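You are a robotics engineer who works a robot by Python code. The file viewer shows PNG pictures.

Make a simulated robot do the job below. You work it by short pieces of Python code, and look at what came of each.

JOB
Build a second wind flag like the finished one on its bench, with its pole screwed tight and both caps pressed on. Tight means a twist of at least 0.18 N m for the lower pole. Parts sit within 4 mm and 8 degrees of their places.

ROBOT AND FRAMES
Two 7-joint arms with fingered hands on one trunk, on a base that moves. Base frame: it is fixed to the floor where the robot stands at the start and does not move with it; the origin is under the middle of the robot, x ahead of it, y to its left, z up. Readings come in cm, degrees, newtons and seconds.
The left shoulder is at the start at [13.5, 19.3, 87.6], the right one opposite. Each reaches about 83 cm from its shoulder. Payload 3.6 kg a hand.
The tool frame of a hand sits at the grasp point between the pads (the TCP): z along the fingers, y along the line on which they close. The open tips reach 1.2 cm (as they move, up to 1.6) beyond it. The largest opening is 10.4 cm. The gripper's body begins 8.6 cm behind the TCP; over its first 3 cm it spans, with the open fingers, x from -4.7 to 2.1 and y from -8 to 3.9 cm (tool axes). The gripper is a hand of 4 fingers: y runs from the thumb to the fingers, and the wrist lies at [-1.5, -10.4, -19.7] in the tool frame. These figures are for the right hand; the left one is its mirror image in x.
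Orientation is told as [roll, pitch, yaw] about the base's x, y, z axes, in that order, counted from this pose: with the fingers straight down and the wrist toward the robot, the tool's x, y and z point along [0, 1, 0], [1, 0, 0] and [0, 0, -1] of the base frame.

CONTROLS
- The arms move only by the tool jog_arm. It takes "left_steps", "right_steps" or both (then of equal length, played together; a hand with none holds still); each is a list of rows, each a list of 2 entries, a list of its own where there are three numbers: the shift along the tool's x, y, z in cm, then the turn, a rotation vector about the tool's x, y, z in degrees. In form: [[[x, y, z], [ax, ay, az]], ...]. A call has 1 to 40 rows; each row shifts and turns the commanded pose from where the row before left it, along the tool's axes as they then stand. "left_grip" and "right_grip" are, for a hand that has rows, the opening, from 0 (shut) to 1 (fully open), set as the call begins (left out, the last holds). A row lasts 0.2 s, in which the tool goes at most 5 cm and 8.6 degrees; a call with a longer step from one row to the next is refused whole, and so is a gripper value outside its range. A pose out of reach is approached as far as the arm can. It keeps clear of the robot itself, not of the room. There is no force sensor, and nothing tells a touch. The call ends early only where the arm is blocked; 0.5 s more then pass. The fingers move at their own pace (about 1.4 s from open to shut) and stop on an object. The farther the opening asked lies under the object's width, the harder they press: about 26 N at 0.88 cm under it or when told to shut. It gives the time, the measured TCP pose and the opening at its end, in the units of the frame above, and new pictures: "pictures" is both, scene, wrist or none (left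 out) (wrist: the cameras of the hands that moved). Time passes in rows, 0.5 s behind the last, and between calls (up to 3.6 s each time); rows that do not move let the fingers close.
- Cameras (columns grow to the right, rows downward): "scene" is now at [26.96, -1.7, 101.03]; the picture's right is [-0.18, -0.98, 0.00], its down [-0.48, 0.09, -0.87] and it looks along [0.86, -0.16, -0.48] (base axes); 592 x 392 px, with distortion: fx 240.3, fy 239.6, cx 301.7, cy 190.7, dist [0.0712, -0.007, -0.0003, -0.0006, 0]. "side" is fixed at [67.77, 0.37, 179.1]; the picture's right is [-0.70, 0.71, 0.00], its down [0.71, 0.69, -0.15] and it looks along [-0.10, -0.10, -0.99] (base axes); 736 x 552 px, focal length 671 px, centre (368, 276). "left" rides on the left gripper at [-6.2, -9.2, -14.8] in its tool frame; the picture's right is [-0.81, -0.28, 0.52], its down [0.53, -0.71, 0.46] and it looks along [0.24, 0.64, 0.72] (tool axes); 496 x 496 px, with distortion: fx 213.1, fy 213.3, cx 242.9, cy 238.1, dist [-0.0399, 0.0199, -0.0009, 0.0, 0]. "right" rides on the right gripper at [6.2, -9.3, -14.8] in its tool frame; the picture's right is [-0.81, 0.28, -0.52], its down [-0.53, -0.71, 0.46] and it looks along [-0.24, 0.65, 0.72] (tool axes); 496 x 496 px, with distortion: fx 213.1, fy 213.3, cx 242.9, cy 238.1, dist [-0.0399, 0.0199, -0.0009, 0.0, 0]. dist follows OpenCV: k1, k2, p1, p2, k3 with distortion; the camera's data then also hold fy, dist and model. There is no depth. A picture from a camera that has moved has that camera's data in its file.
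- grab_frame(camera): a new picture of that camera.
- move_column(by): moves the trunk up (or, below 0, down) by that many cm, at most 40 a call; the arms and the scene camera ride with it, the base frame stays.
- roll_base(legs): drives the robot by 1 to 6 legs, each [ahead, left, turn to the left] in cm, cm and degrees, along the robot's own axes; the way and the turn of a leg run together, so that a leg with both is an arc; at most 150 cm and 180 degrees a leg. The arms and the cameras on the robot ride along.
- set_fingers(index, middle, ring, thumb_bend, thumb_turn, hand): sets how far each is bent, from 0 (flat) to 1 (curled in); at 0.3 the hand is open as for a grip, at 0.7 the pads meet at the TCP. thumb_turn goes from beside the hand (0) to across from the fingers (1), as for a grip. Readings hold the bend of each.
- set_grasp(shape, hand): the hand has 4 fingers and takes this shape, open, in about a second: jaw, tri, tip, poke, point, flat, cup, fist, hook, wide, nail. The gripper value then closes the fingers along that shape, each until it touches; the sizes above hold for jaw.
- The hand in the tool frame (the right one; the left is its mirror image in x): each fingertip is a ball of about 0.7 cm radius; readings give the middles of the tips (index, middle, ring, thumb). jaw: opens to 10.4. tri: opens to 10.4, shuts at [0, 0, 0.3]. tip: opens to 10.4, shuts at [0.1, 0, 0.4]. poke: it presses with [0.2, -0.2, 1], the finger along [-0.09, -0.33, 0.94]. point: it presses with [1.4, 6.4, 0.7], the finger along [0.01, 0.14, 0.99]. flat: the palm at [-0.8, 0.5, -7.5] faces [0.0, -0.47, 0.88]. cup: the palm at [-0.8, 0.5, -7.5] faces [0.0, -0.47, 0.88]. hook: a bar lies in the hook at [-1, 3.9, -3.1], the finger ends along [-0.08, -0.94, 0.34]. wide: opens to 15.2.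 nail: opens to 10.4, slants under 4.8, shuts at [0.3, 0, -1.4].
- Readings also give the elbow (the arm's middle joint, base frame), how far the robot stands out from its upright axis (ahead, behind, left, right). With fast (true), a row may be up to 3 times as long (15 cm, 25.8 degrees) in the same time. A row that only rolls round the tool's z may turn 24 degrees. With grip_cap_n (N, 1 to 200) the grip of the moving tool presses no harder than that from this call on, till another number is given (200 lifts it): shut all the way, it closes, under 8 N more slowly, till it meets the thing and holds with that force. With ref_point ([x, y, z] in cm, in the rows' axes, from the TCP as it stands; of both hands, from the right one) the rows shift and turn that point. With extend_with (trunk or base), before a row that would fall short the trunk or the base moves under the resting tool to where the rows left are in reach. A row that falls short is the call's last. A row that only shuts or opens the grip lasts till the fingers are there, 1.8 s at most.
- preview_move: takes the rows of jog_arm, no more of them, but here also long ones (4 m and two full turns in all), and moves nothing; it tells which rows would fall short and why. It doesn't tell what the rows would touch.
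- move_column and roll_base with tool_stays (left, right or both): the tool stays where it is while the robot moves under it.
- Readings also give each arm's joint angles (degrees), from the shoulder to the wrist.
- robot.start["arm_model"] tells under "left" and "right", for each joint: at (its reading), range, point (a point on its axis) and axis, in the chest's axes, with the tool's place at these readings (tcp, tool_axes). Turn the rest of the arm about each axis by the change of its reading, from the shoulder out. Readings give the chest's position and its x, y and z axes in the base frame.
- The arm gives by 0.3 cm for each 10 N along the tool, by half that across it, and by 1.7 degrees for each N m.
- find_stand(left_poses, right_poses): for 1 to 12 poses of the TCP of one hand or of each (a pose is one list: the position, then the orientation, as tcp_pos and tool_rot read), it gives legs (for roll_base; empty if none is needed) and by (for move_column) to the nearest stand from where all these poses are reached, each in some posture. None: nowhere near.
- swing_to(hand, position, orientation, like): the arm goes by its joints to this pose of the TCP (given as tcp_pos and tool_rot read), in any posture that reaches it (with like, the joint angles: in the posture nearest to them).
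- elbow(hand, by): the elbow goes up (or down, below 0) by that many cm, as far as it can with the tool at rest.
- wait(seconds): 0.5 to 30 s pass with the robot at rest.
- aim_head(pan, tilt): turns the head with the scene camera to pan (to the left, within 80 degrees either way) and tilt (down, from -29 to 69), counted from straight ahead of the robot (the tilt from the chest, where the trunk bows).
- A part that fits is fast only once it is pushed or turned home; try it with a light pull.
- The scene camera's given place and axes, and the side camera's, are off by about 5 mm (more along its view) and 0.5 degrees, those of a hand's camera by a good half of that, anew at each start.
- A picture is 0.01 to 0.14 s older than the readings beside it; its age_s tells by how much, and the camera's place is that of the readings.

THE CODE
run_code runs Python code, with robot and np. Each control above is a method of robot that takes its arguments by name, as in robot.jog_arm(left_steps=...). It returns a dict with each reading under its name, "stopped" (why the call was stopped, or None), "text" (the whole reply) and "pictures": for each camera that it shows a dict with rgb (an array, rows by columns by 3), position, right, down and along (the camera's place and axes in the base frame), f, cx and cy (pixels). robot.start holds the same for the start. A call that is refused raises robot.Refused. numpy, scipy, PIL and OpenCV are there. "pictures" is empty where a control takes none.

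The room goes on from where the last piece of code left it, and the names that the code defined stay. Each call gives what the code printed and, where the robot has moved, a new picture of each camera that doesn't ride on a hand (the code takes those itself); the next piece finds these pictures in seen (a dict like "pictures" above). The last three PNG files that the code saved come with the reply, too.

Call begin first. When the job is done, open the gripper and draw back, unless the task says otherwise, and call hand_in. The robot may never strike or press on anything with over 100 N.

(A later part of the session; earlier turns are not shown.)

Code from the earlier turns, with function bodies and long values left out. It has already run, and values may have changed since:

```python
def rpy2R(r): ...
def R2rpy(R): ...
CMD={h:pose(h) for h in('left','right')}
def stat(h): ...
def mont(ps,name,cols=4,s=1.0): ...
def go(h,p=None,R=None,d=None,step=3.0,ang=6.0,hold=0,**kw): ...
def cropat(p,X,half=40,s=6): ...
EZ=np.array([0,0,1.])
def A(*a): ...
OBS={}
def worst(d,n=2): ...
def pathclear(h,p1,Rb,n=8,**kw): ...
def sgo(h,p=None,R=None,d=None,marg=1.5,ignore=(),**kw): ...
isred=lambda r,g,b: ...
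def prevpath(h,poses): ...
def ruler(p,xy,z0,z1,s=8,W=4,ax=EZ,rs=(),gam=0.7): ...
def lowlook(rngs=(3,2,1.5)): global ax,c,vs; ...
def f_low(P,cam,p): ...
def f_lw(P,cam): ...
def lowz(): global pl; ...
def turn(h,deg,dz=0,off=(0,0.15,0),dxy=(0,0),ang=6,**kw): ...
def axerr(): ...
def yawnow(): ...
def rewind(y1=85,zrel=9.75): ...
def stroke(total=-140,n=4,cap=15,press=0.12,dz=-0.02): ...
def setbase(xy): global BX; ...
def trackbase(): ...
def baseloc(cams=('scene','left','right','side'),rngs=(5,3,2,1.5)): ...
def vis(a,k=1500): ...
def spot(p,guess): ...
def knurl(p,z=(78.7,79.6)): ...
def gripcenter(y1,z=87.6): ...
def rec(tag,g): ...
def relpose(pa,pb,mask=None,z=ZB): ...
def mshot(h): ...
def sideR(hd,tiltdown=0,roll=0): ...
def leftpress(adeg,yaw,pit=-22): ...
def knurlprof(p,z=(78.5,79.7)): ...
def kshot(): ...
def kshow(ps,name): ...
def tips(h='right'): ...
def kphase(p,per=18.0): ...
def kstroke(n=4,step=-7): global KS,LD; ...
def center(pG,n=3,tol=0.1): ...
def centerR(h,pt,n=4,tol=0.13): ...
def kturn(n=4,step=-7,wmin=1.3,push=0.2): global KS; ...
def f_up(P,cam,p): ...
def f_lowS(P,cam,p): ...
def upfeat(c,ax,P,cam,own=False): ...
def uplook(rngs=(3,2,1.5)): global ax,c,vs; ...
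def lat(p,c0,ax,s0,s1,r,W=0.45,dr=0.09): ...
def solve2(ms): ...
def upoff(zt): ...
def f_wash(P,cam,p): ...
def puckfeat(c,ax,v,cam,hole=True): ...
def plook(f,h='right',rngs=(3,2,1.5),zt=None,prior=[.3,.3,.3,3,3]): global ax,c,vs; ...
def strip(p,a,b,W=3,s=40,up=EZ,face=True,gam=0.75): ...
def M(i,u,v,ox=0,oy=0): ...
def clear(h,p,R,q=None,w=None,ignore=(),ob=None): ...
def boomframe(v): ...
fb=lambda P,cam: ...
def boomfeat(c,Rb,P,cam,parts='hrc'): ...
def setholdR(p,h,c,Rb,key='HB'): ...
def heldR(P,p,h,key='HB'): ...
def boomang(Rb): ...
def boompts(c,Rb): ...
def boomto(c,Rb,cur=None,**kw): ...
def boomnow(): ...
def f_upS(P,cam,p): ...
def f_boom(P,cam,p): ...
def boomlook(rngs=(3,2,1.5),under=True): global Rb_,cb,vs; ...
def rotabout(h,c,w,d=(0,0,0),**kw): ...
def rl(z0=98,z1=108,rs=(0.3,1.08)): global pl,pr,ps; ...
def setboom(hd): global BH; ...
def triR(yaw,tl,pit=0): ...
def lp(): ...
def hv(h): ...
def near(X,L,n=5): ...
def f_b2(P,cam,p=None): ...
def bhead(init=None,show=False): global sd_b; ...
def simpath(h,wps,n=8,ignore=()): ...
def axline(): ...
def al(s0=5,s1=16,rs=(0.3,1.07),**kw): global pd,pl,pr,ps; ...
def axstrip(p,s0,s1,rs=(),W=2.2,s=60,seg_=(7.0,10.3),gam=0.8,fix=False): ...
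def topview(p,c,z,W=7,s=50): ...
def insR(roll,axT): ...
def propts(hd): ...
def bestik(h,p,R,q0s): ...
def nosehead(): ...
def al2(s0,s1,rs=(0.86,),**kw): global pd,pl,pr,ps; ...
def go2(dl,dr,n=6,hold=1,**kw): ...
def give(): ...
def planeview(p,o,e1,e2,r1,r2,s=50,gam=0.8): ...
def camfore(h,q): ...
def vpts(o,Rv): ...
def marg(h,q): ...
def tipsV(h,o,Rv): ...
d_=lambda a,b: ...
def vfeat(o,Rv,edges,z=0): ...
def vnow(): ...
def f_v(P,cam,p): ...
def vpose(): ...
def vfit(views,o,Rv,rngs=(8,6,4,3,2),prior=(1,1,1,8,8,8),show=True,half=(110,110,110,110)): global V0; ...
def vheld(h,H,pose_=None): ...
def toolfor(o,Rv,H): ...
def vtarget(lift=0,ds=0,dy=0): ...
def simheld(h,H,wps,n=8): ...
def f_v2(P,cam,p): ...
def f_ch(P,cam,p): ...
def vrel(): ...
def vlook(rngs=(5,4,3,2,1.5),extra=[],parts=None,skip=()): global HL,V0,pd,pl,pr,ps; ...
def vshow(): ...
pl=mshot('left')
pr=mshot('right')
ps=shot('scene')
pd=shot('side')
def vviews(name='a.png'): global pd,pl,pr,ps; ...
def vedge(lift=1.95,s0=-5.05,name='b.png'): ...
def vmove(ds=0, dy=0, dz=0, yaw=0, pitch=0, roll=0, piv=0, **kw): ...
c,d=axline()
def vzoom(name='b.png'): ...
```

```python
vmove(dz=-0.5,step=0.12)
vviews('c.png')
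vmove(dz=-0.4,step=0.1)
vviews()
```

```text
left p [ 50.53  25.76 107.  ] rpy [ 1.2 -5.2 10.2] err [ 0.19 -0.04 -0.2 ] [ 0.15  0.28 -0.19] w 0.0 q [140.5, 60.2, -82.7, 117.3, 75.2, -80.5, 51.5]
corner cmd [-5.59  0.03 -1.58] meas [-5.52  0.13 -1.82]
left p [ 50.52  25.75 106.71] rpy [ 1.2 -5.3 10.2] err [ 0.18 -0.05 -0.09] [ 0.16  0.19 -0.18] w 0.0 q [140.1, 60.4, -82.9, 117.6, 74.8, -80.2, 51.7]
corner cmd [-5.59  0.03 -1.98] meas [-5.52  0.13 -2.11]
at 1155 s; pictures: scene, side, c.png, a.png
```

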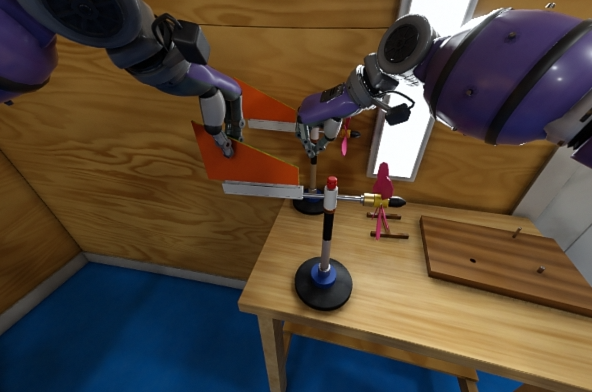

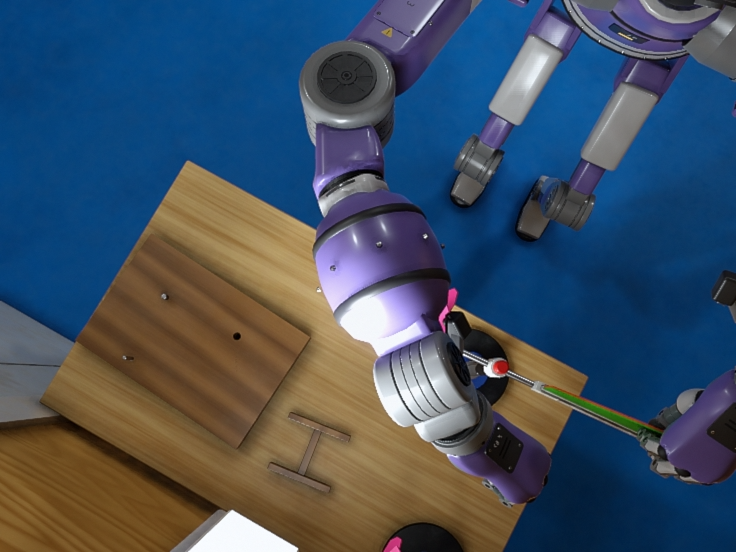

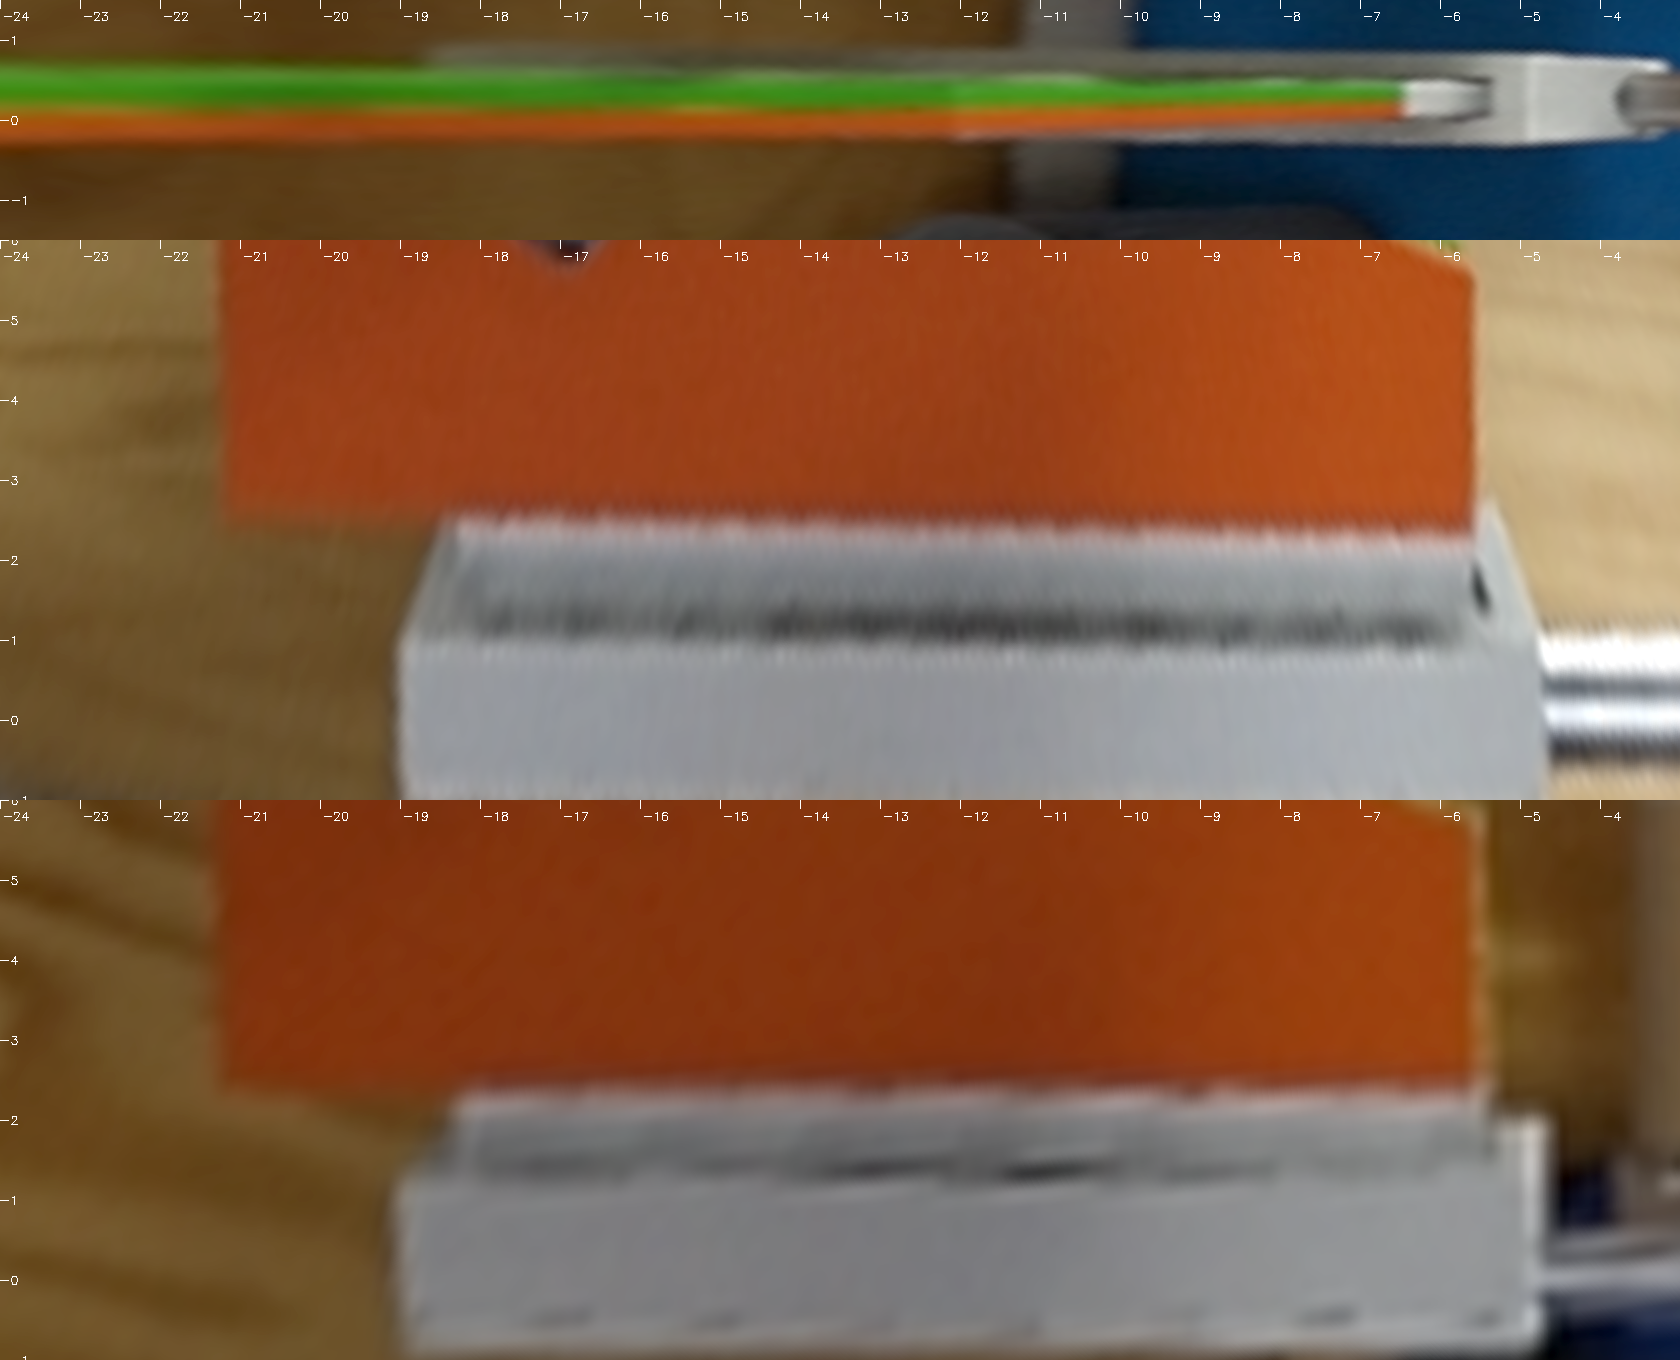

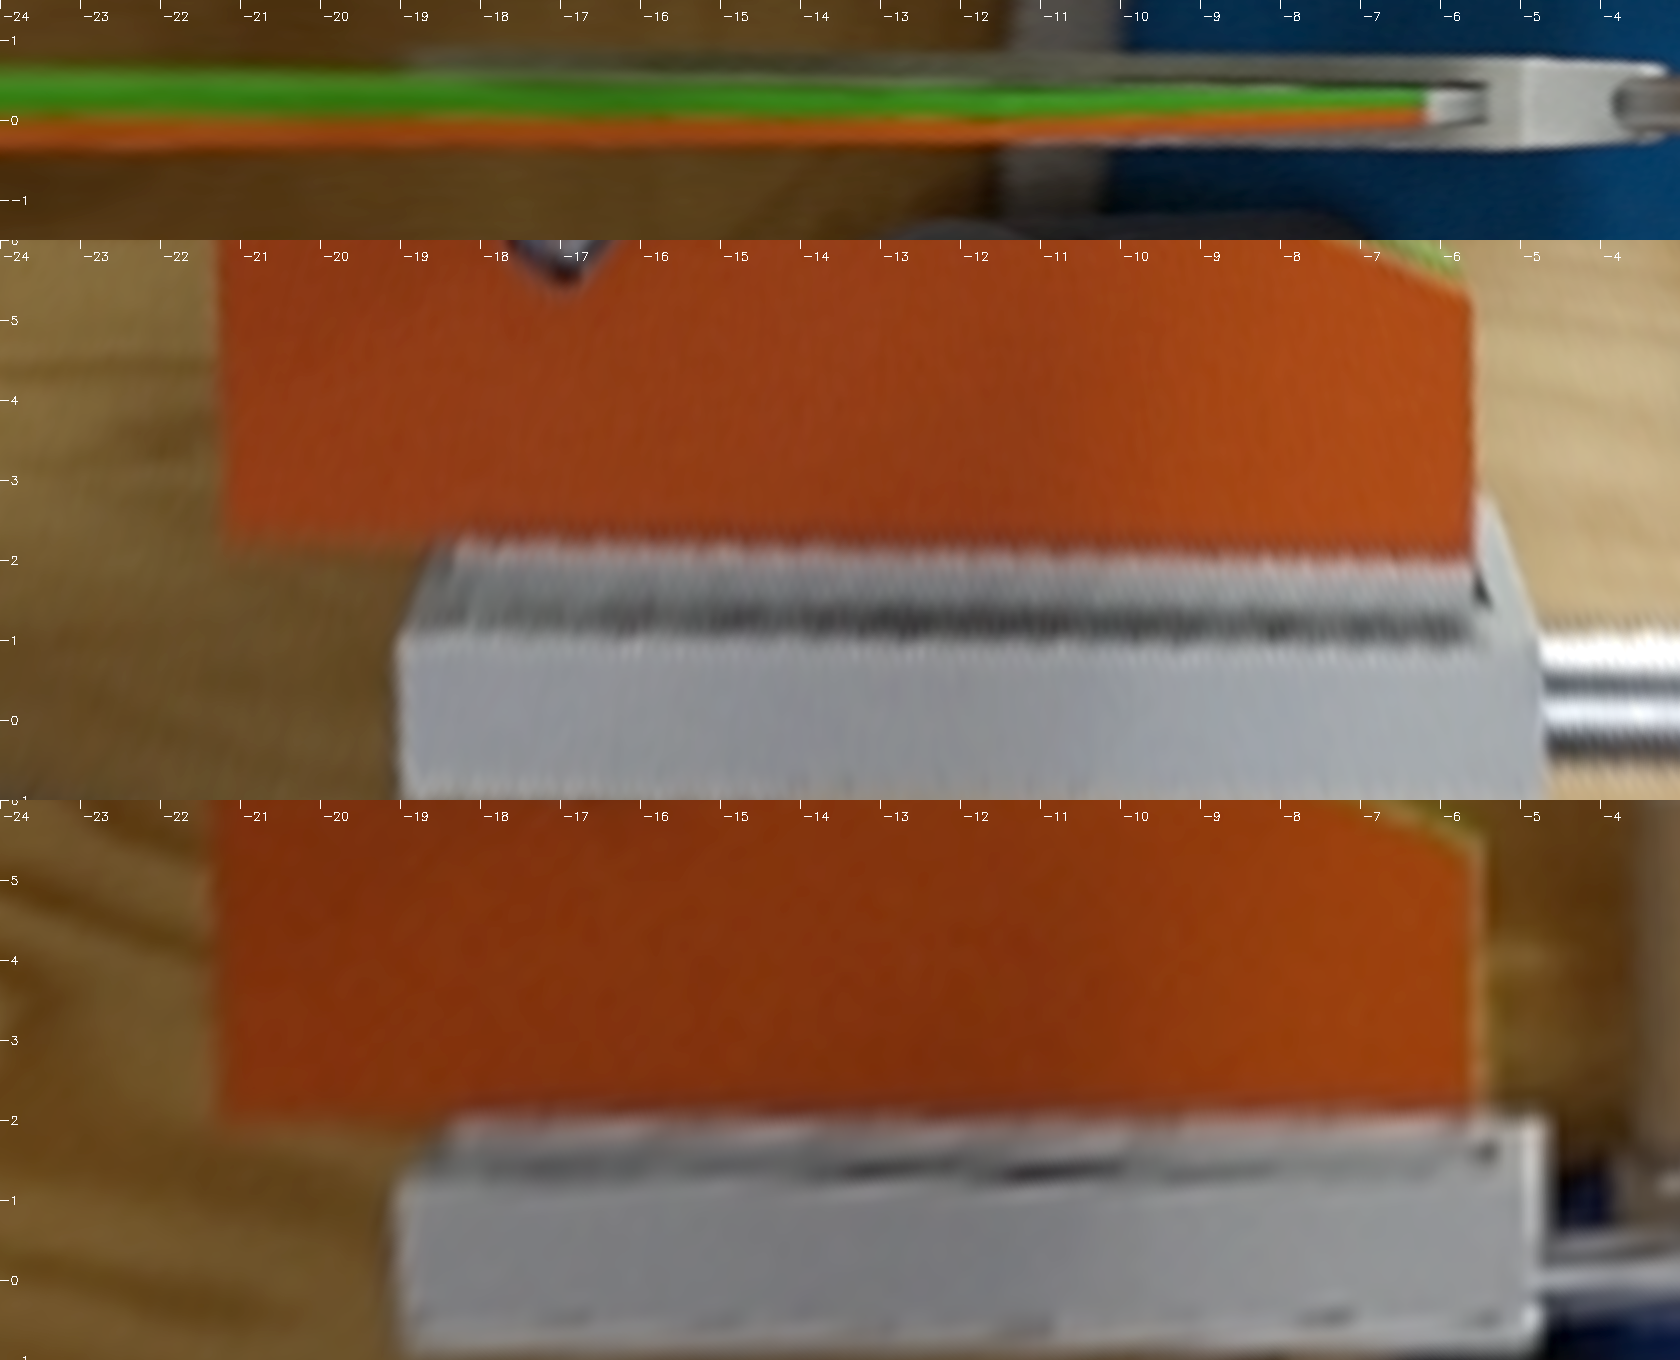

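```python
vmove(dz=-0.25,step=0.08)
vviews('c.png')
vmove(dz=-0.2,step=0.07)
vviews()
```

```text
left p [ 50.46  25.85 106.37] rpy [ 1.3 -5.3 10.4] err [ 0.12  0.05 -0.18] [0.26 0.2  0.02] w 0.0 q [139.8, 60.8, -82.9, 118.2, 74.4, -80.0, 52.0]
corner cmd [-5.59  0.03 -2.23] meas [-5.65  0.16 -2.47]
left p [ 50.55  25.91 106.3 ] rpy [ 1.1 -5.4 10.3] err [ 0.21  0.11 -0.05] [ 0.08  0.07 -0.09] w 0.0 q [139.6, 60.7, -83.0, 118.2, 74.2, -79.9, 52.1]
corner cmd [-5.59  0.03 -2.43] meas [-5.64  0.25 -2.5 ]
at 1158 s; pictures: scene, side, c.png, a.png
```

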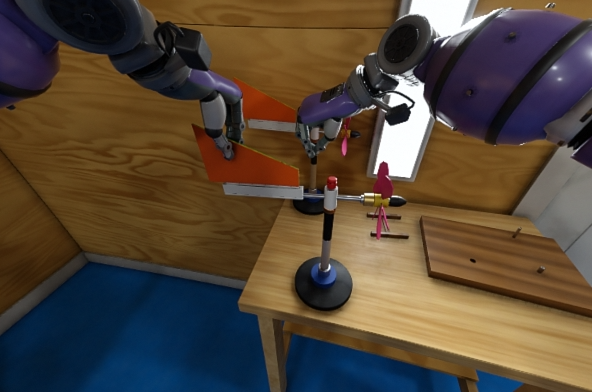

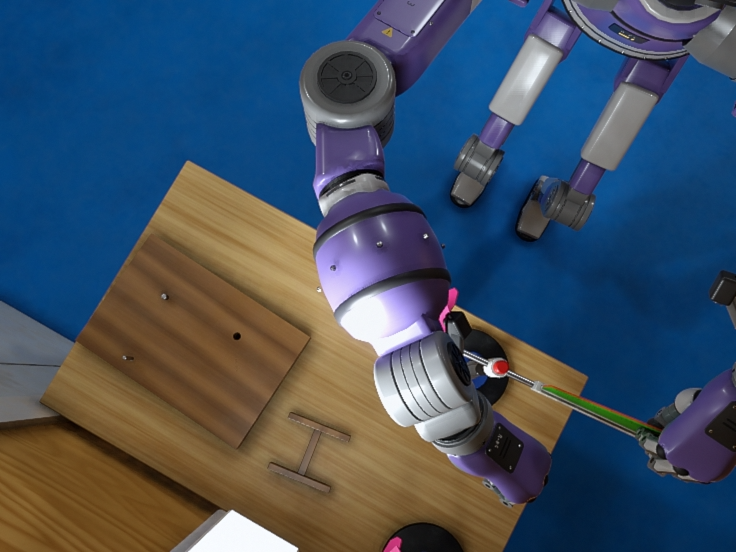

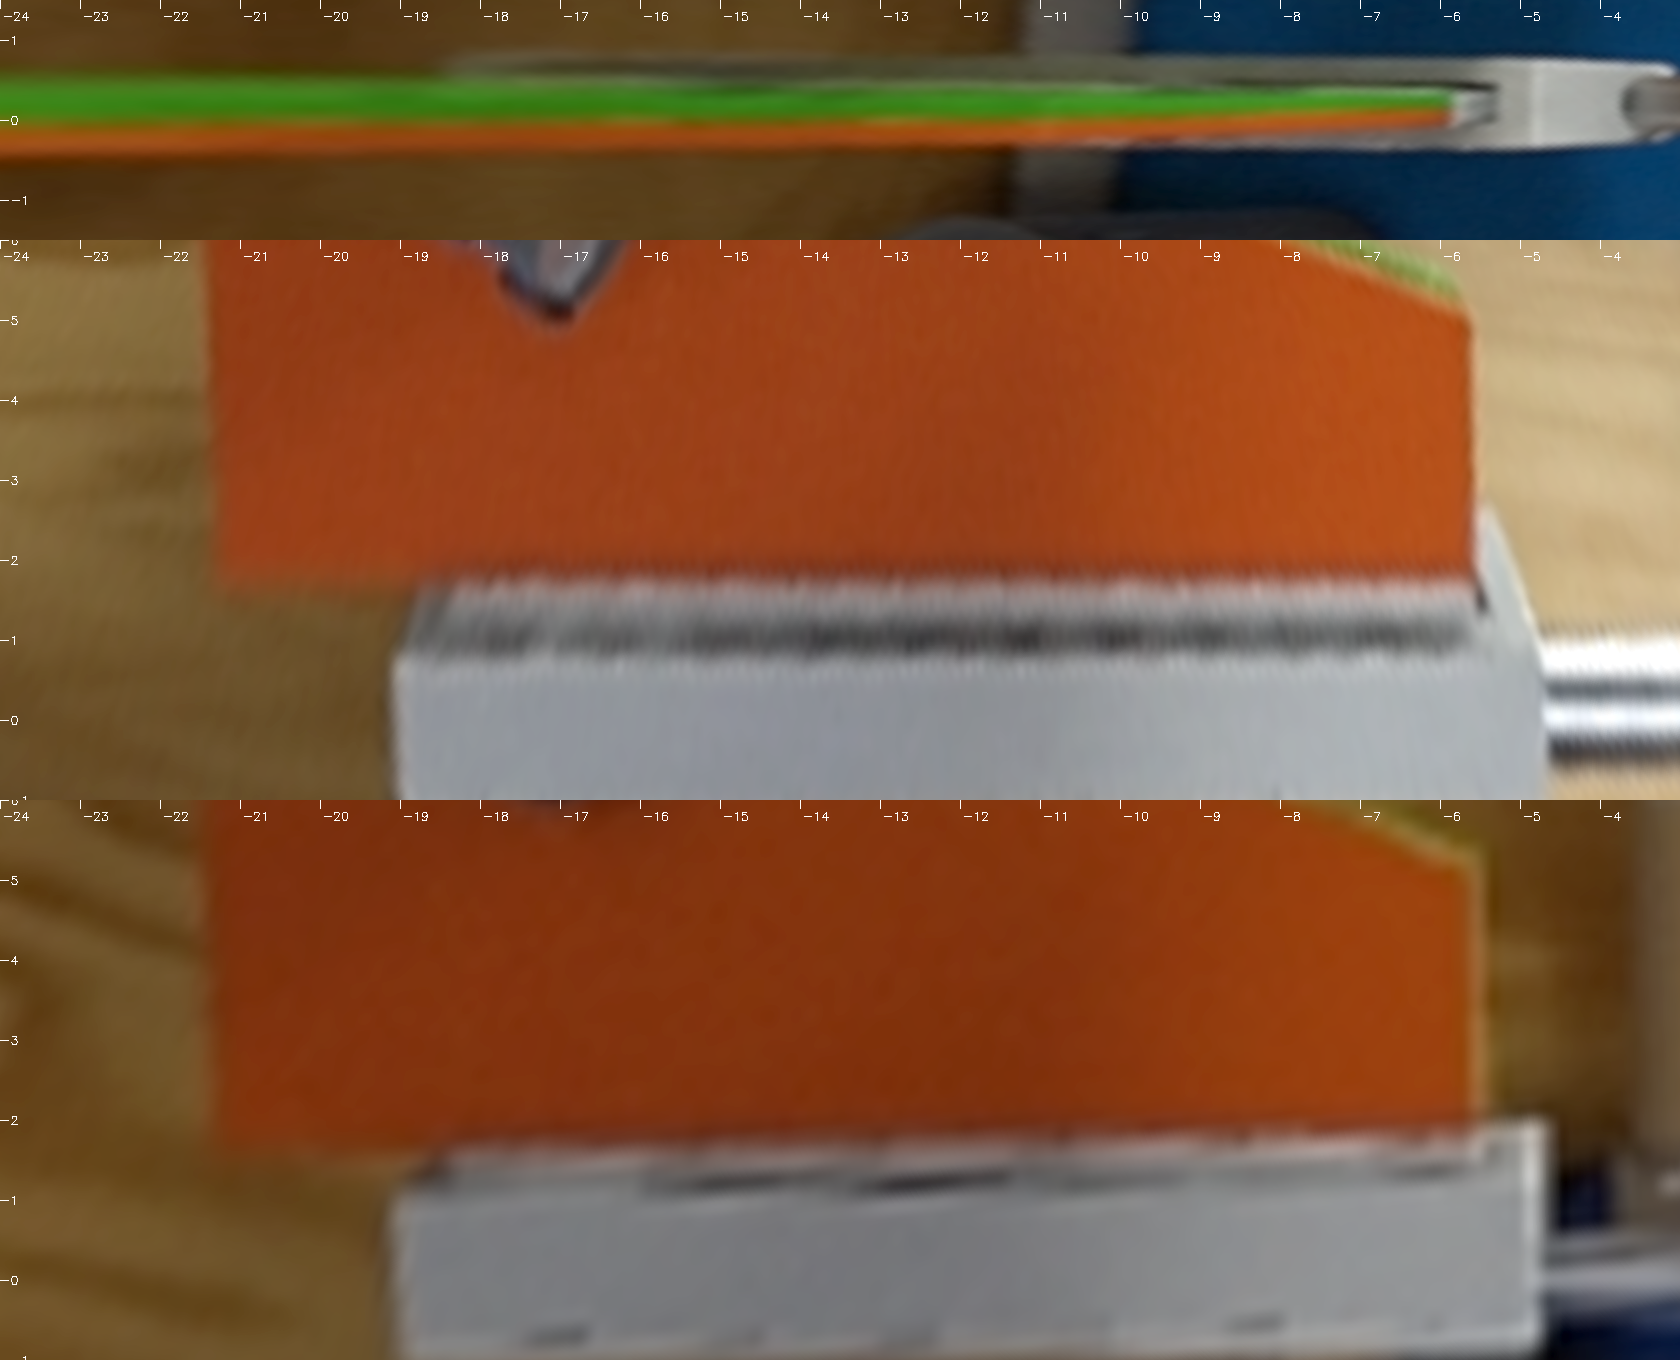

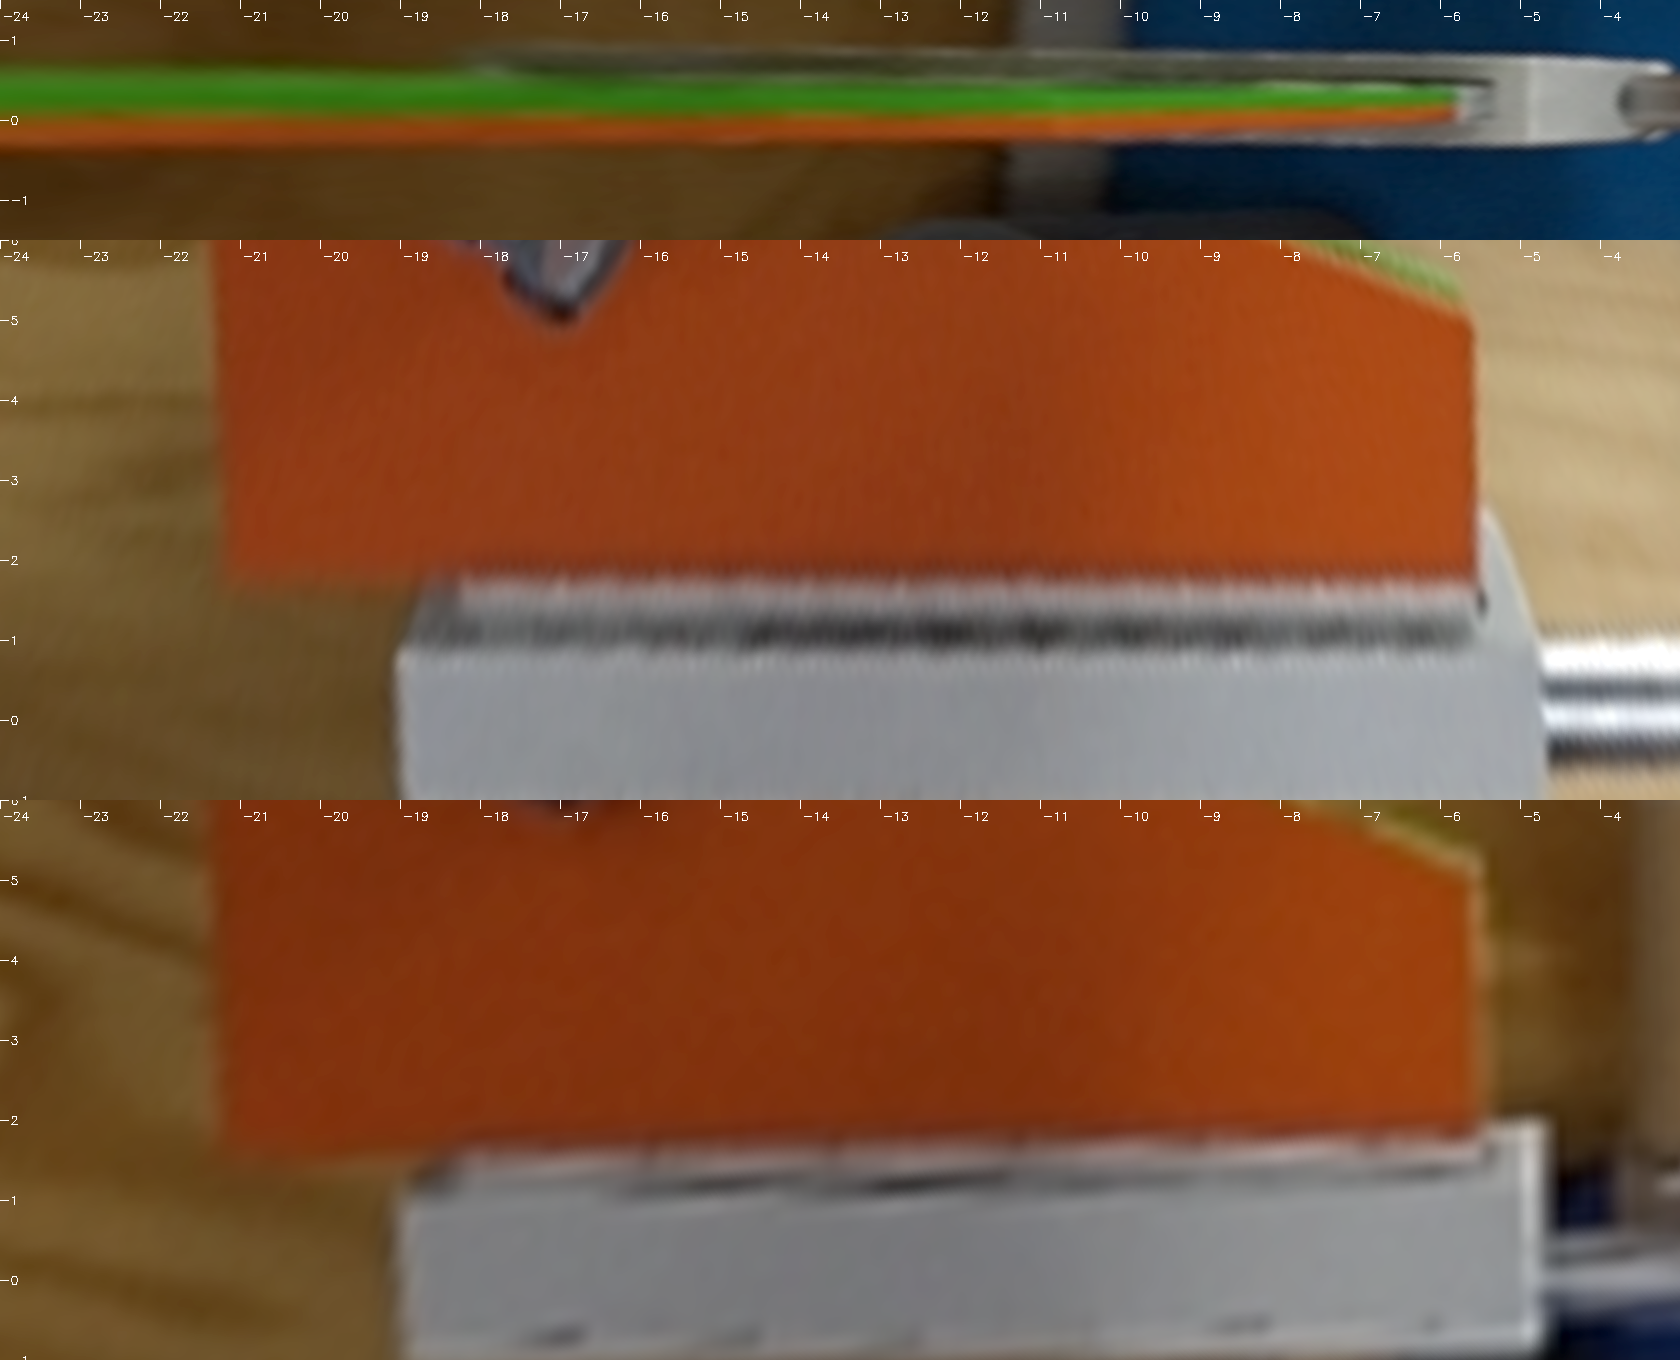

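```python
vmove(dz=0.15,step=0.08)
print(OBS.keys())
pR,RR=CMD['right']
print(pR,R2rpy(RR))
print(worst(pathclear('right',pR+A(2,-2,7),RR)))
```

```text
left p [ 50.56  25.91 106.3 ] rpy [ 1.1 -5.4 10.3] err [ 0.22  0.11 -0.2 ] [ 0.08  0.07 -0.09] w 0.0 q [139.6, 60.7, -83.0, 118.2, 74.2, -79.9, 52.1]
corner cmd [-5.59  0.03 -2.28] meas [-5.64  0.26 -2.5 ]
dict_keys(['fin', 'stud', 'boom', 'board', 'nprop'])
[ 64.86  17.9  101.92] [-19.33  -8.63 109.01]
[('nprop', 5.9), ('other', 7.6)]
at 1158 s; pictures: scene, side
```

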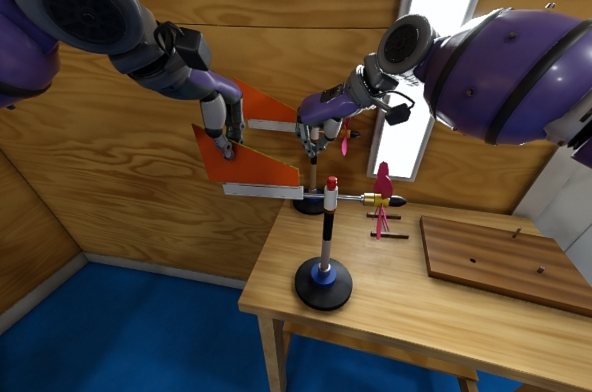

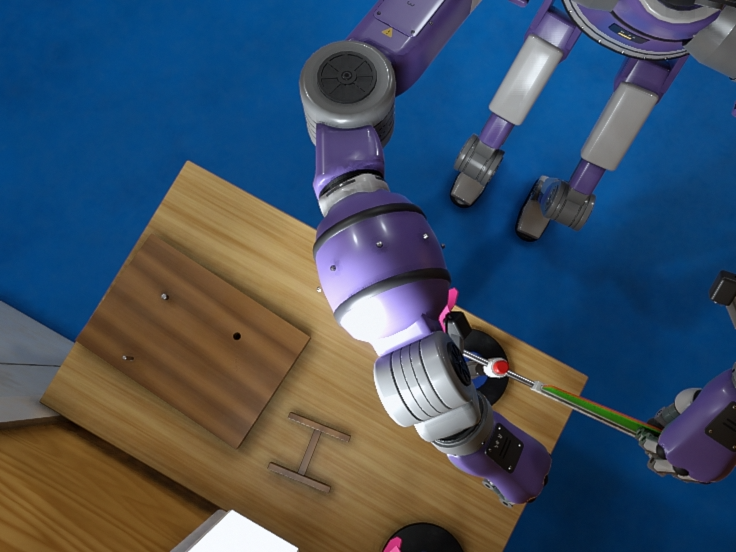

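```python
vmove(dz=0.55,step=0.1)
vviews()
```

```text
left p [ 50.38  25.78 106.87] rpy [ 0.7 -5.5 10.3] err [ 0.04 -0.02 -0.18] [-0.29 -0.1  -0.13] w 0.0 q [139.9, 60.6, -82.4, 117.9, 75.0, -80.2, 52.0]
corner cmd [-5.59  0.03 -1.73] meas [-5.52  0.04 -1.85]
at 1160 s; pictures: scene, side, a.png
```

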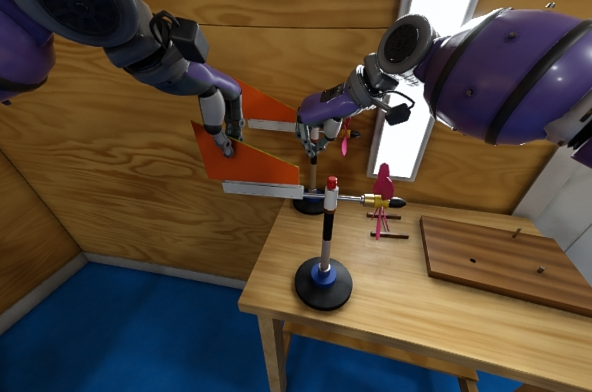

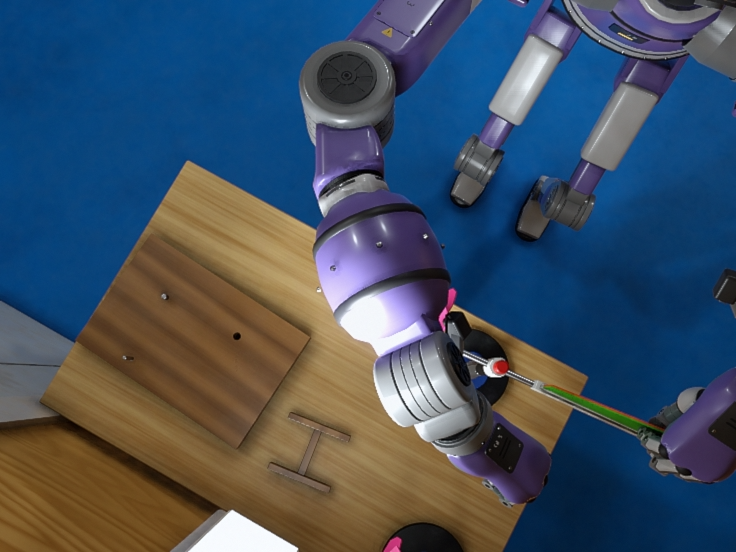

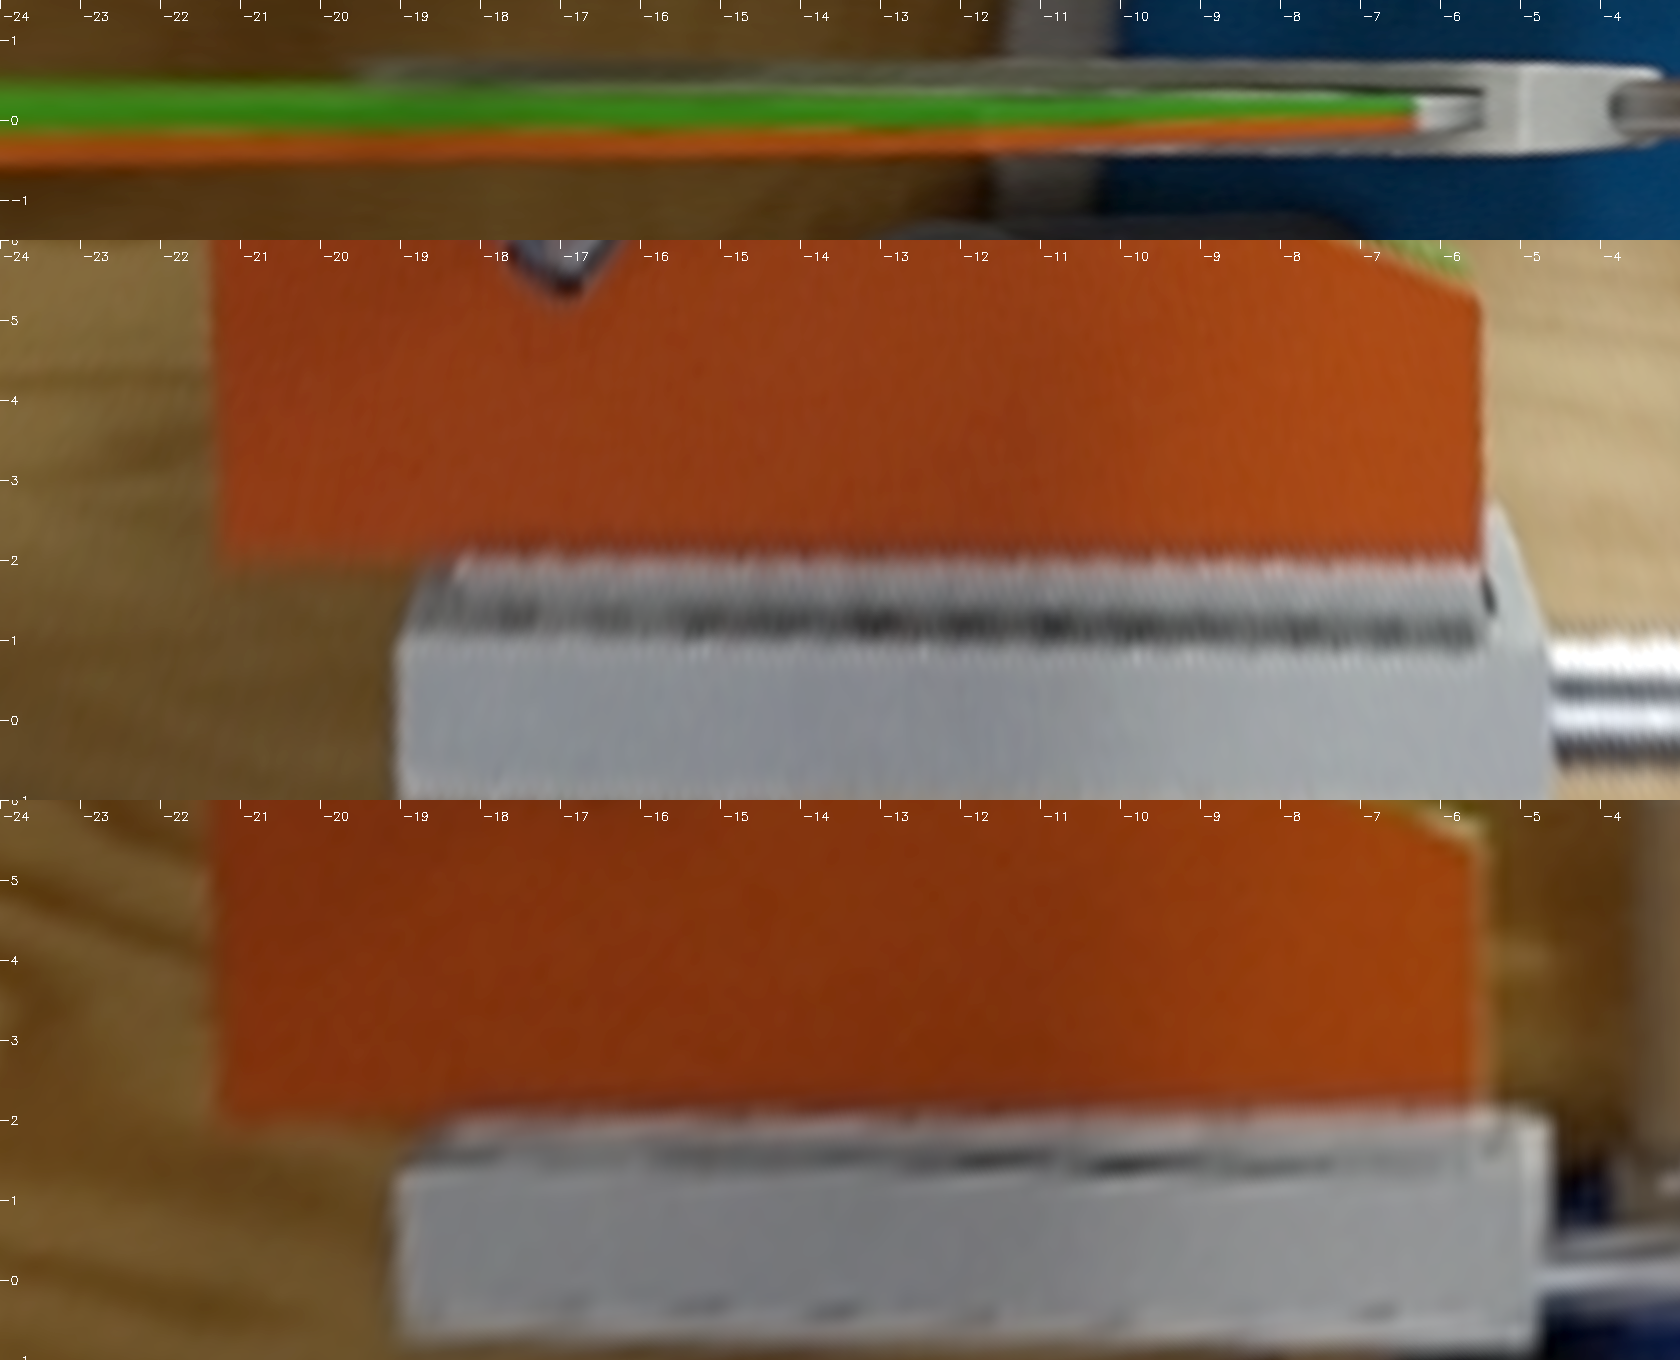

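```python
vmove(dz=-0.6,step=0.1)
vviews()
pR,RR=CMD['right']
W=[(pR+A(2,-2,7),RR),(A(67,-5,114),rpy2R([0,-18,92]))]
simpath('right',W)
```

```text
left p [ 50.49  25.84 106.37] rpy [ 0.7 -5.5 10.3] err [ 0.15  0.04 -0.08] [-0.29 -0.1  -0.13] w 0.0 q [139.3, 60.9, -82.5, 118.1, 74.3, -79.7, 52.1]
corner cmd [-5.59  0.03 -2.33] meas [-5.54  0.16 -2.35]
[ 66.86  15.9  108.92] rot 0 e 0.02 [134.  12. -80.  51. -62.  65. 121.] [('nprop', 5.9), ('other', 7.7), ('stud', 8.3)]
[ 67.  -5. 114.] rot 24 e 0.00 [135.  42. -75.  64. -50.  78. 134.] [('nprop', 7.3), ('fin', 10.9), ('stud', 11.6)]
at 1161 s; pictures: scene, side, a.png
```

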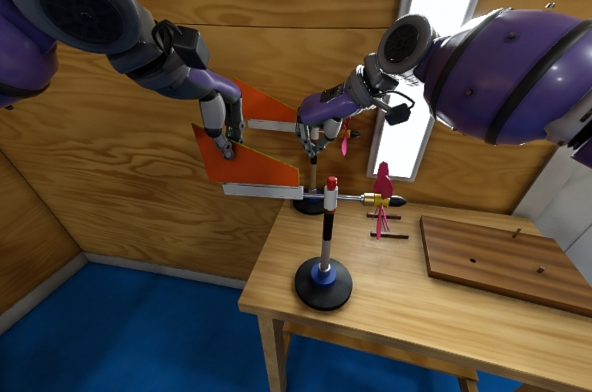

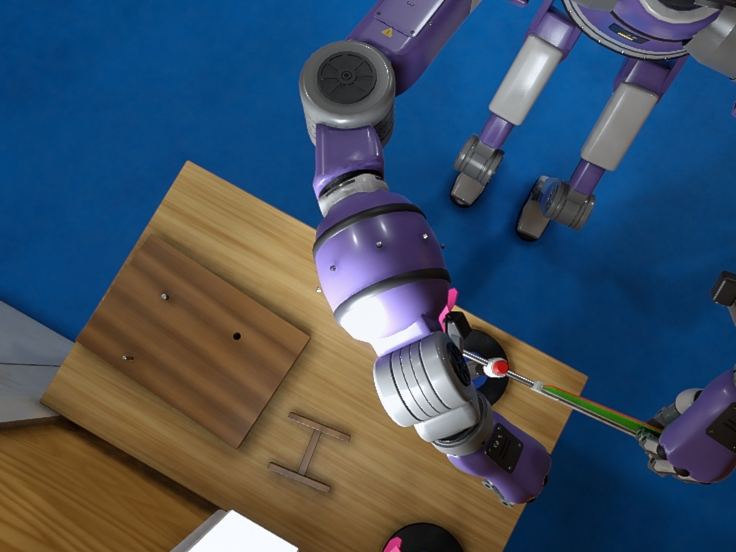

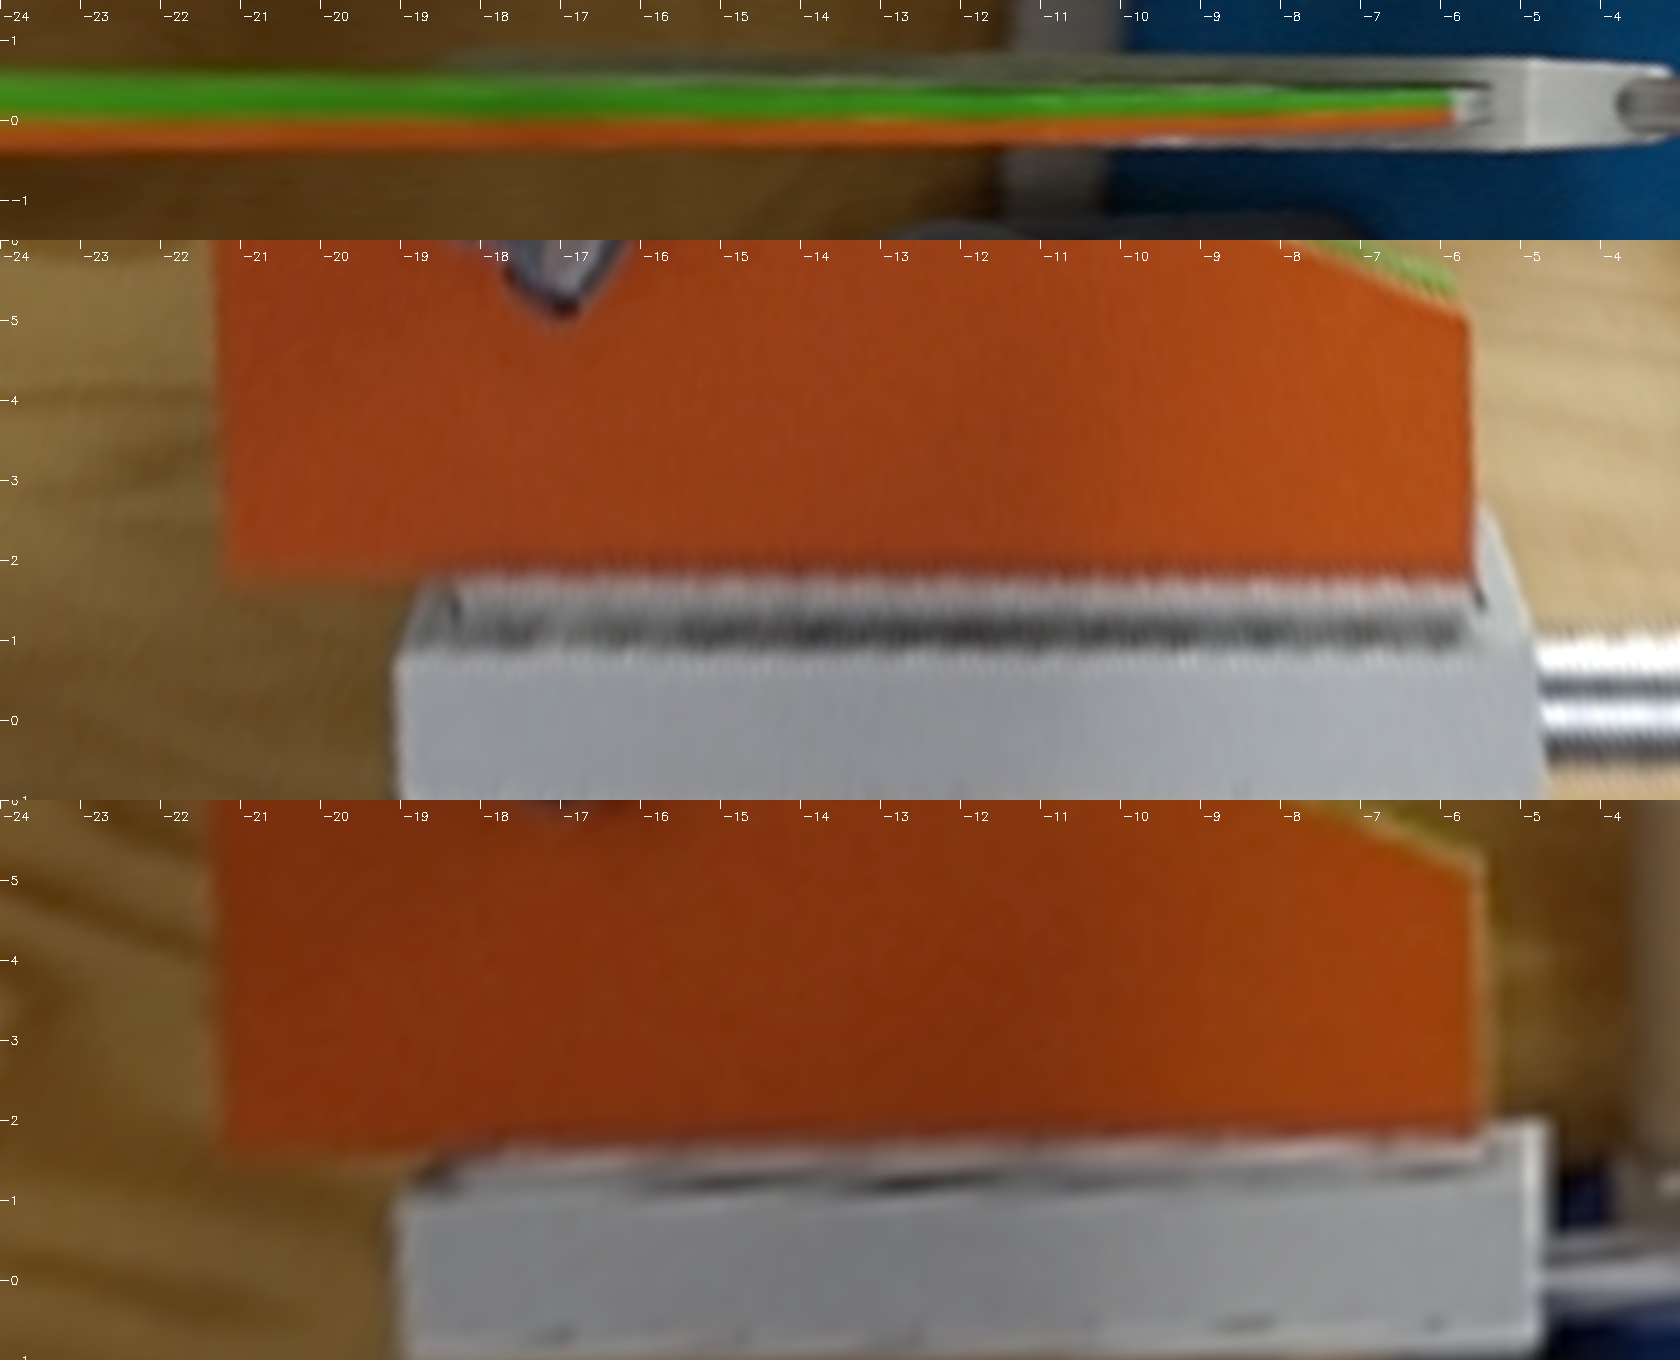

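```python
for p_,R_ in W: sgo('right',p_,R_,step=1.5,ang=3)
stat('left')
```

```text
right p [ 66.96  15.95 108.96] rpy [-19.2  -8.6 108.8] err [0.1  0.05 0.04] [-0.07  0.11 -0.19] w 0.01 q [134.2, 12.2, -80.4, 50.8, -62.2, 64.9, 120.6]
right p [ 67.07  -4.96 114.29] rpy [  0.  -18.2  92. ] err [0.07 0.04 0.29] [ 0.2   0.01 -0.  ] w 0.01 q [138.8, 41.7, -79.3, 63.6, -46.7, 77.1, 132.7]
left p [ 50.48  25.82 106.37] rpy [ 0.7 -5.5 10.3] err [ 0.14  0.02 -0.08] [-0.29 -0.1  -0.13] w 0.0 q [143.1, 60.8, -85.3, 117.7, 76.0, -79.1, 52.0]
at 1166 s; pictures: scene, side
```

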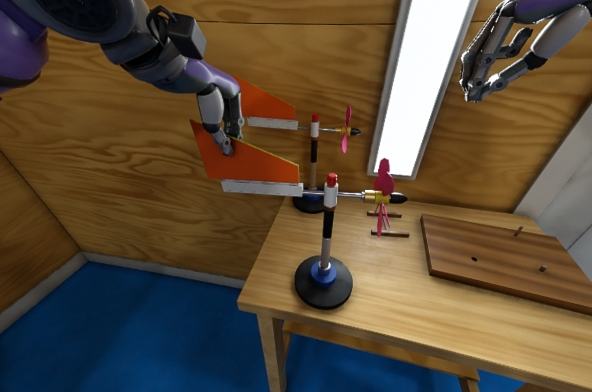

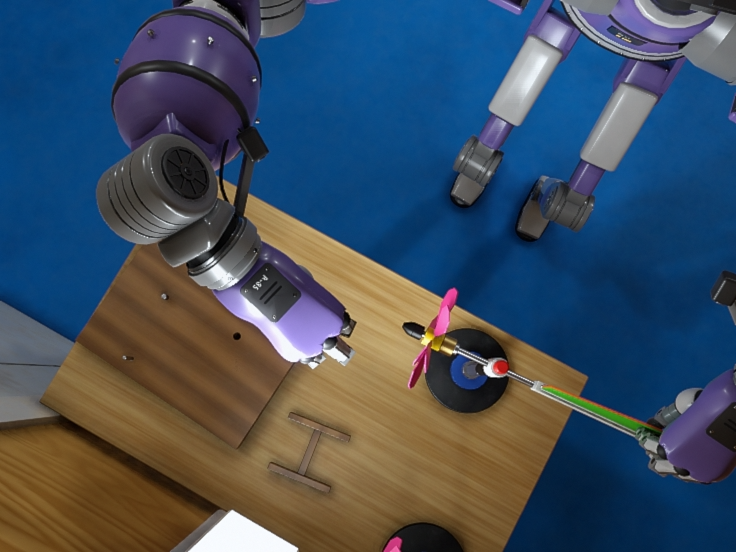

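```python
go('left',hold=3,grip=0,cap=6)
go('left',hold=3,grip=0.05)
go('left',hold=3,grip=0.1)
go('left',hold=3,grip=0.16)
go('left',hold=3,grip=0.26)
vviews();print(bhead())
```

```text
left p [ 50.49  25.81 106.36] rpy [ 0.7 -5.5 10.3] err [ 0.15  0.01 -0.09] [-0.29 -0.1  -0.13] w 0.0 q [143.1, 60.8, -85.3, 117.7, 75.9, -79.1, 52.1]
left p [ 50.49  25.84 106.33] rpy [ 0.7 -5.4 10.3] err [ 0.15  0.04 -0.12] [-0.31 -0.   -0.13] w 0.4 q [143.1, 60.8, -85.3, 117.7, 75.9, -79.1, 52.0]
left p [ 50.49  25.83 106.33] rpy [ 0.7 -5.5 10.3] err [ 0.15  0.03 -0.12] [-0.29 -0.1  -0.13] w 0.85 q [143.1, 60.8, -85.3, 117.7, 75.9, -79.1, 52.0]
left p [ 50.49  25.83 106.33] rpy [ 0.7 -5.5 10.3] err [ 0.15  0.03 -0.12] [-0.29 -0.1  -0.13] w 1.38 q [143.1, 60.8, -85.3, 117.7, 75.9, -79.1, 52.1]
left p [ 50.49  25.83 106.33] rpy [ 0.7 -5.5 10.3] err [ 0.15  0.03 -0.12] [-0.29 -0.1  -0.13] w 2.45 q [143.1, 60.8, -85.3, 117.7, 75.9, -79.1, 52.0]
-69.82
at 1173 s; pictures: scene, side, a.png
```

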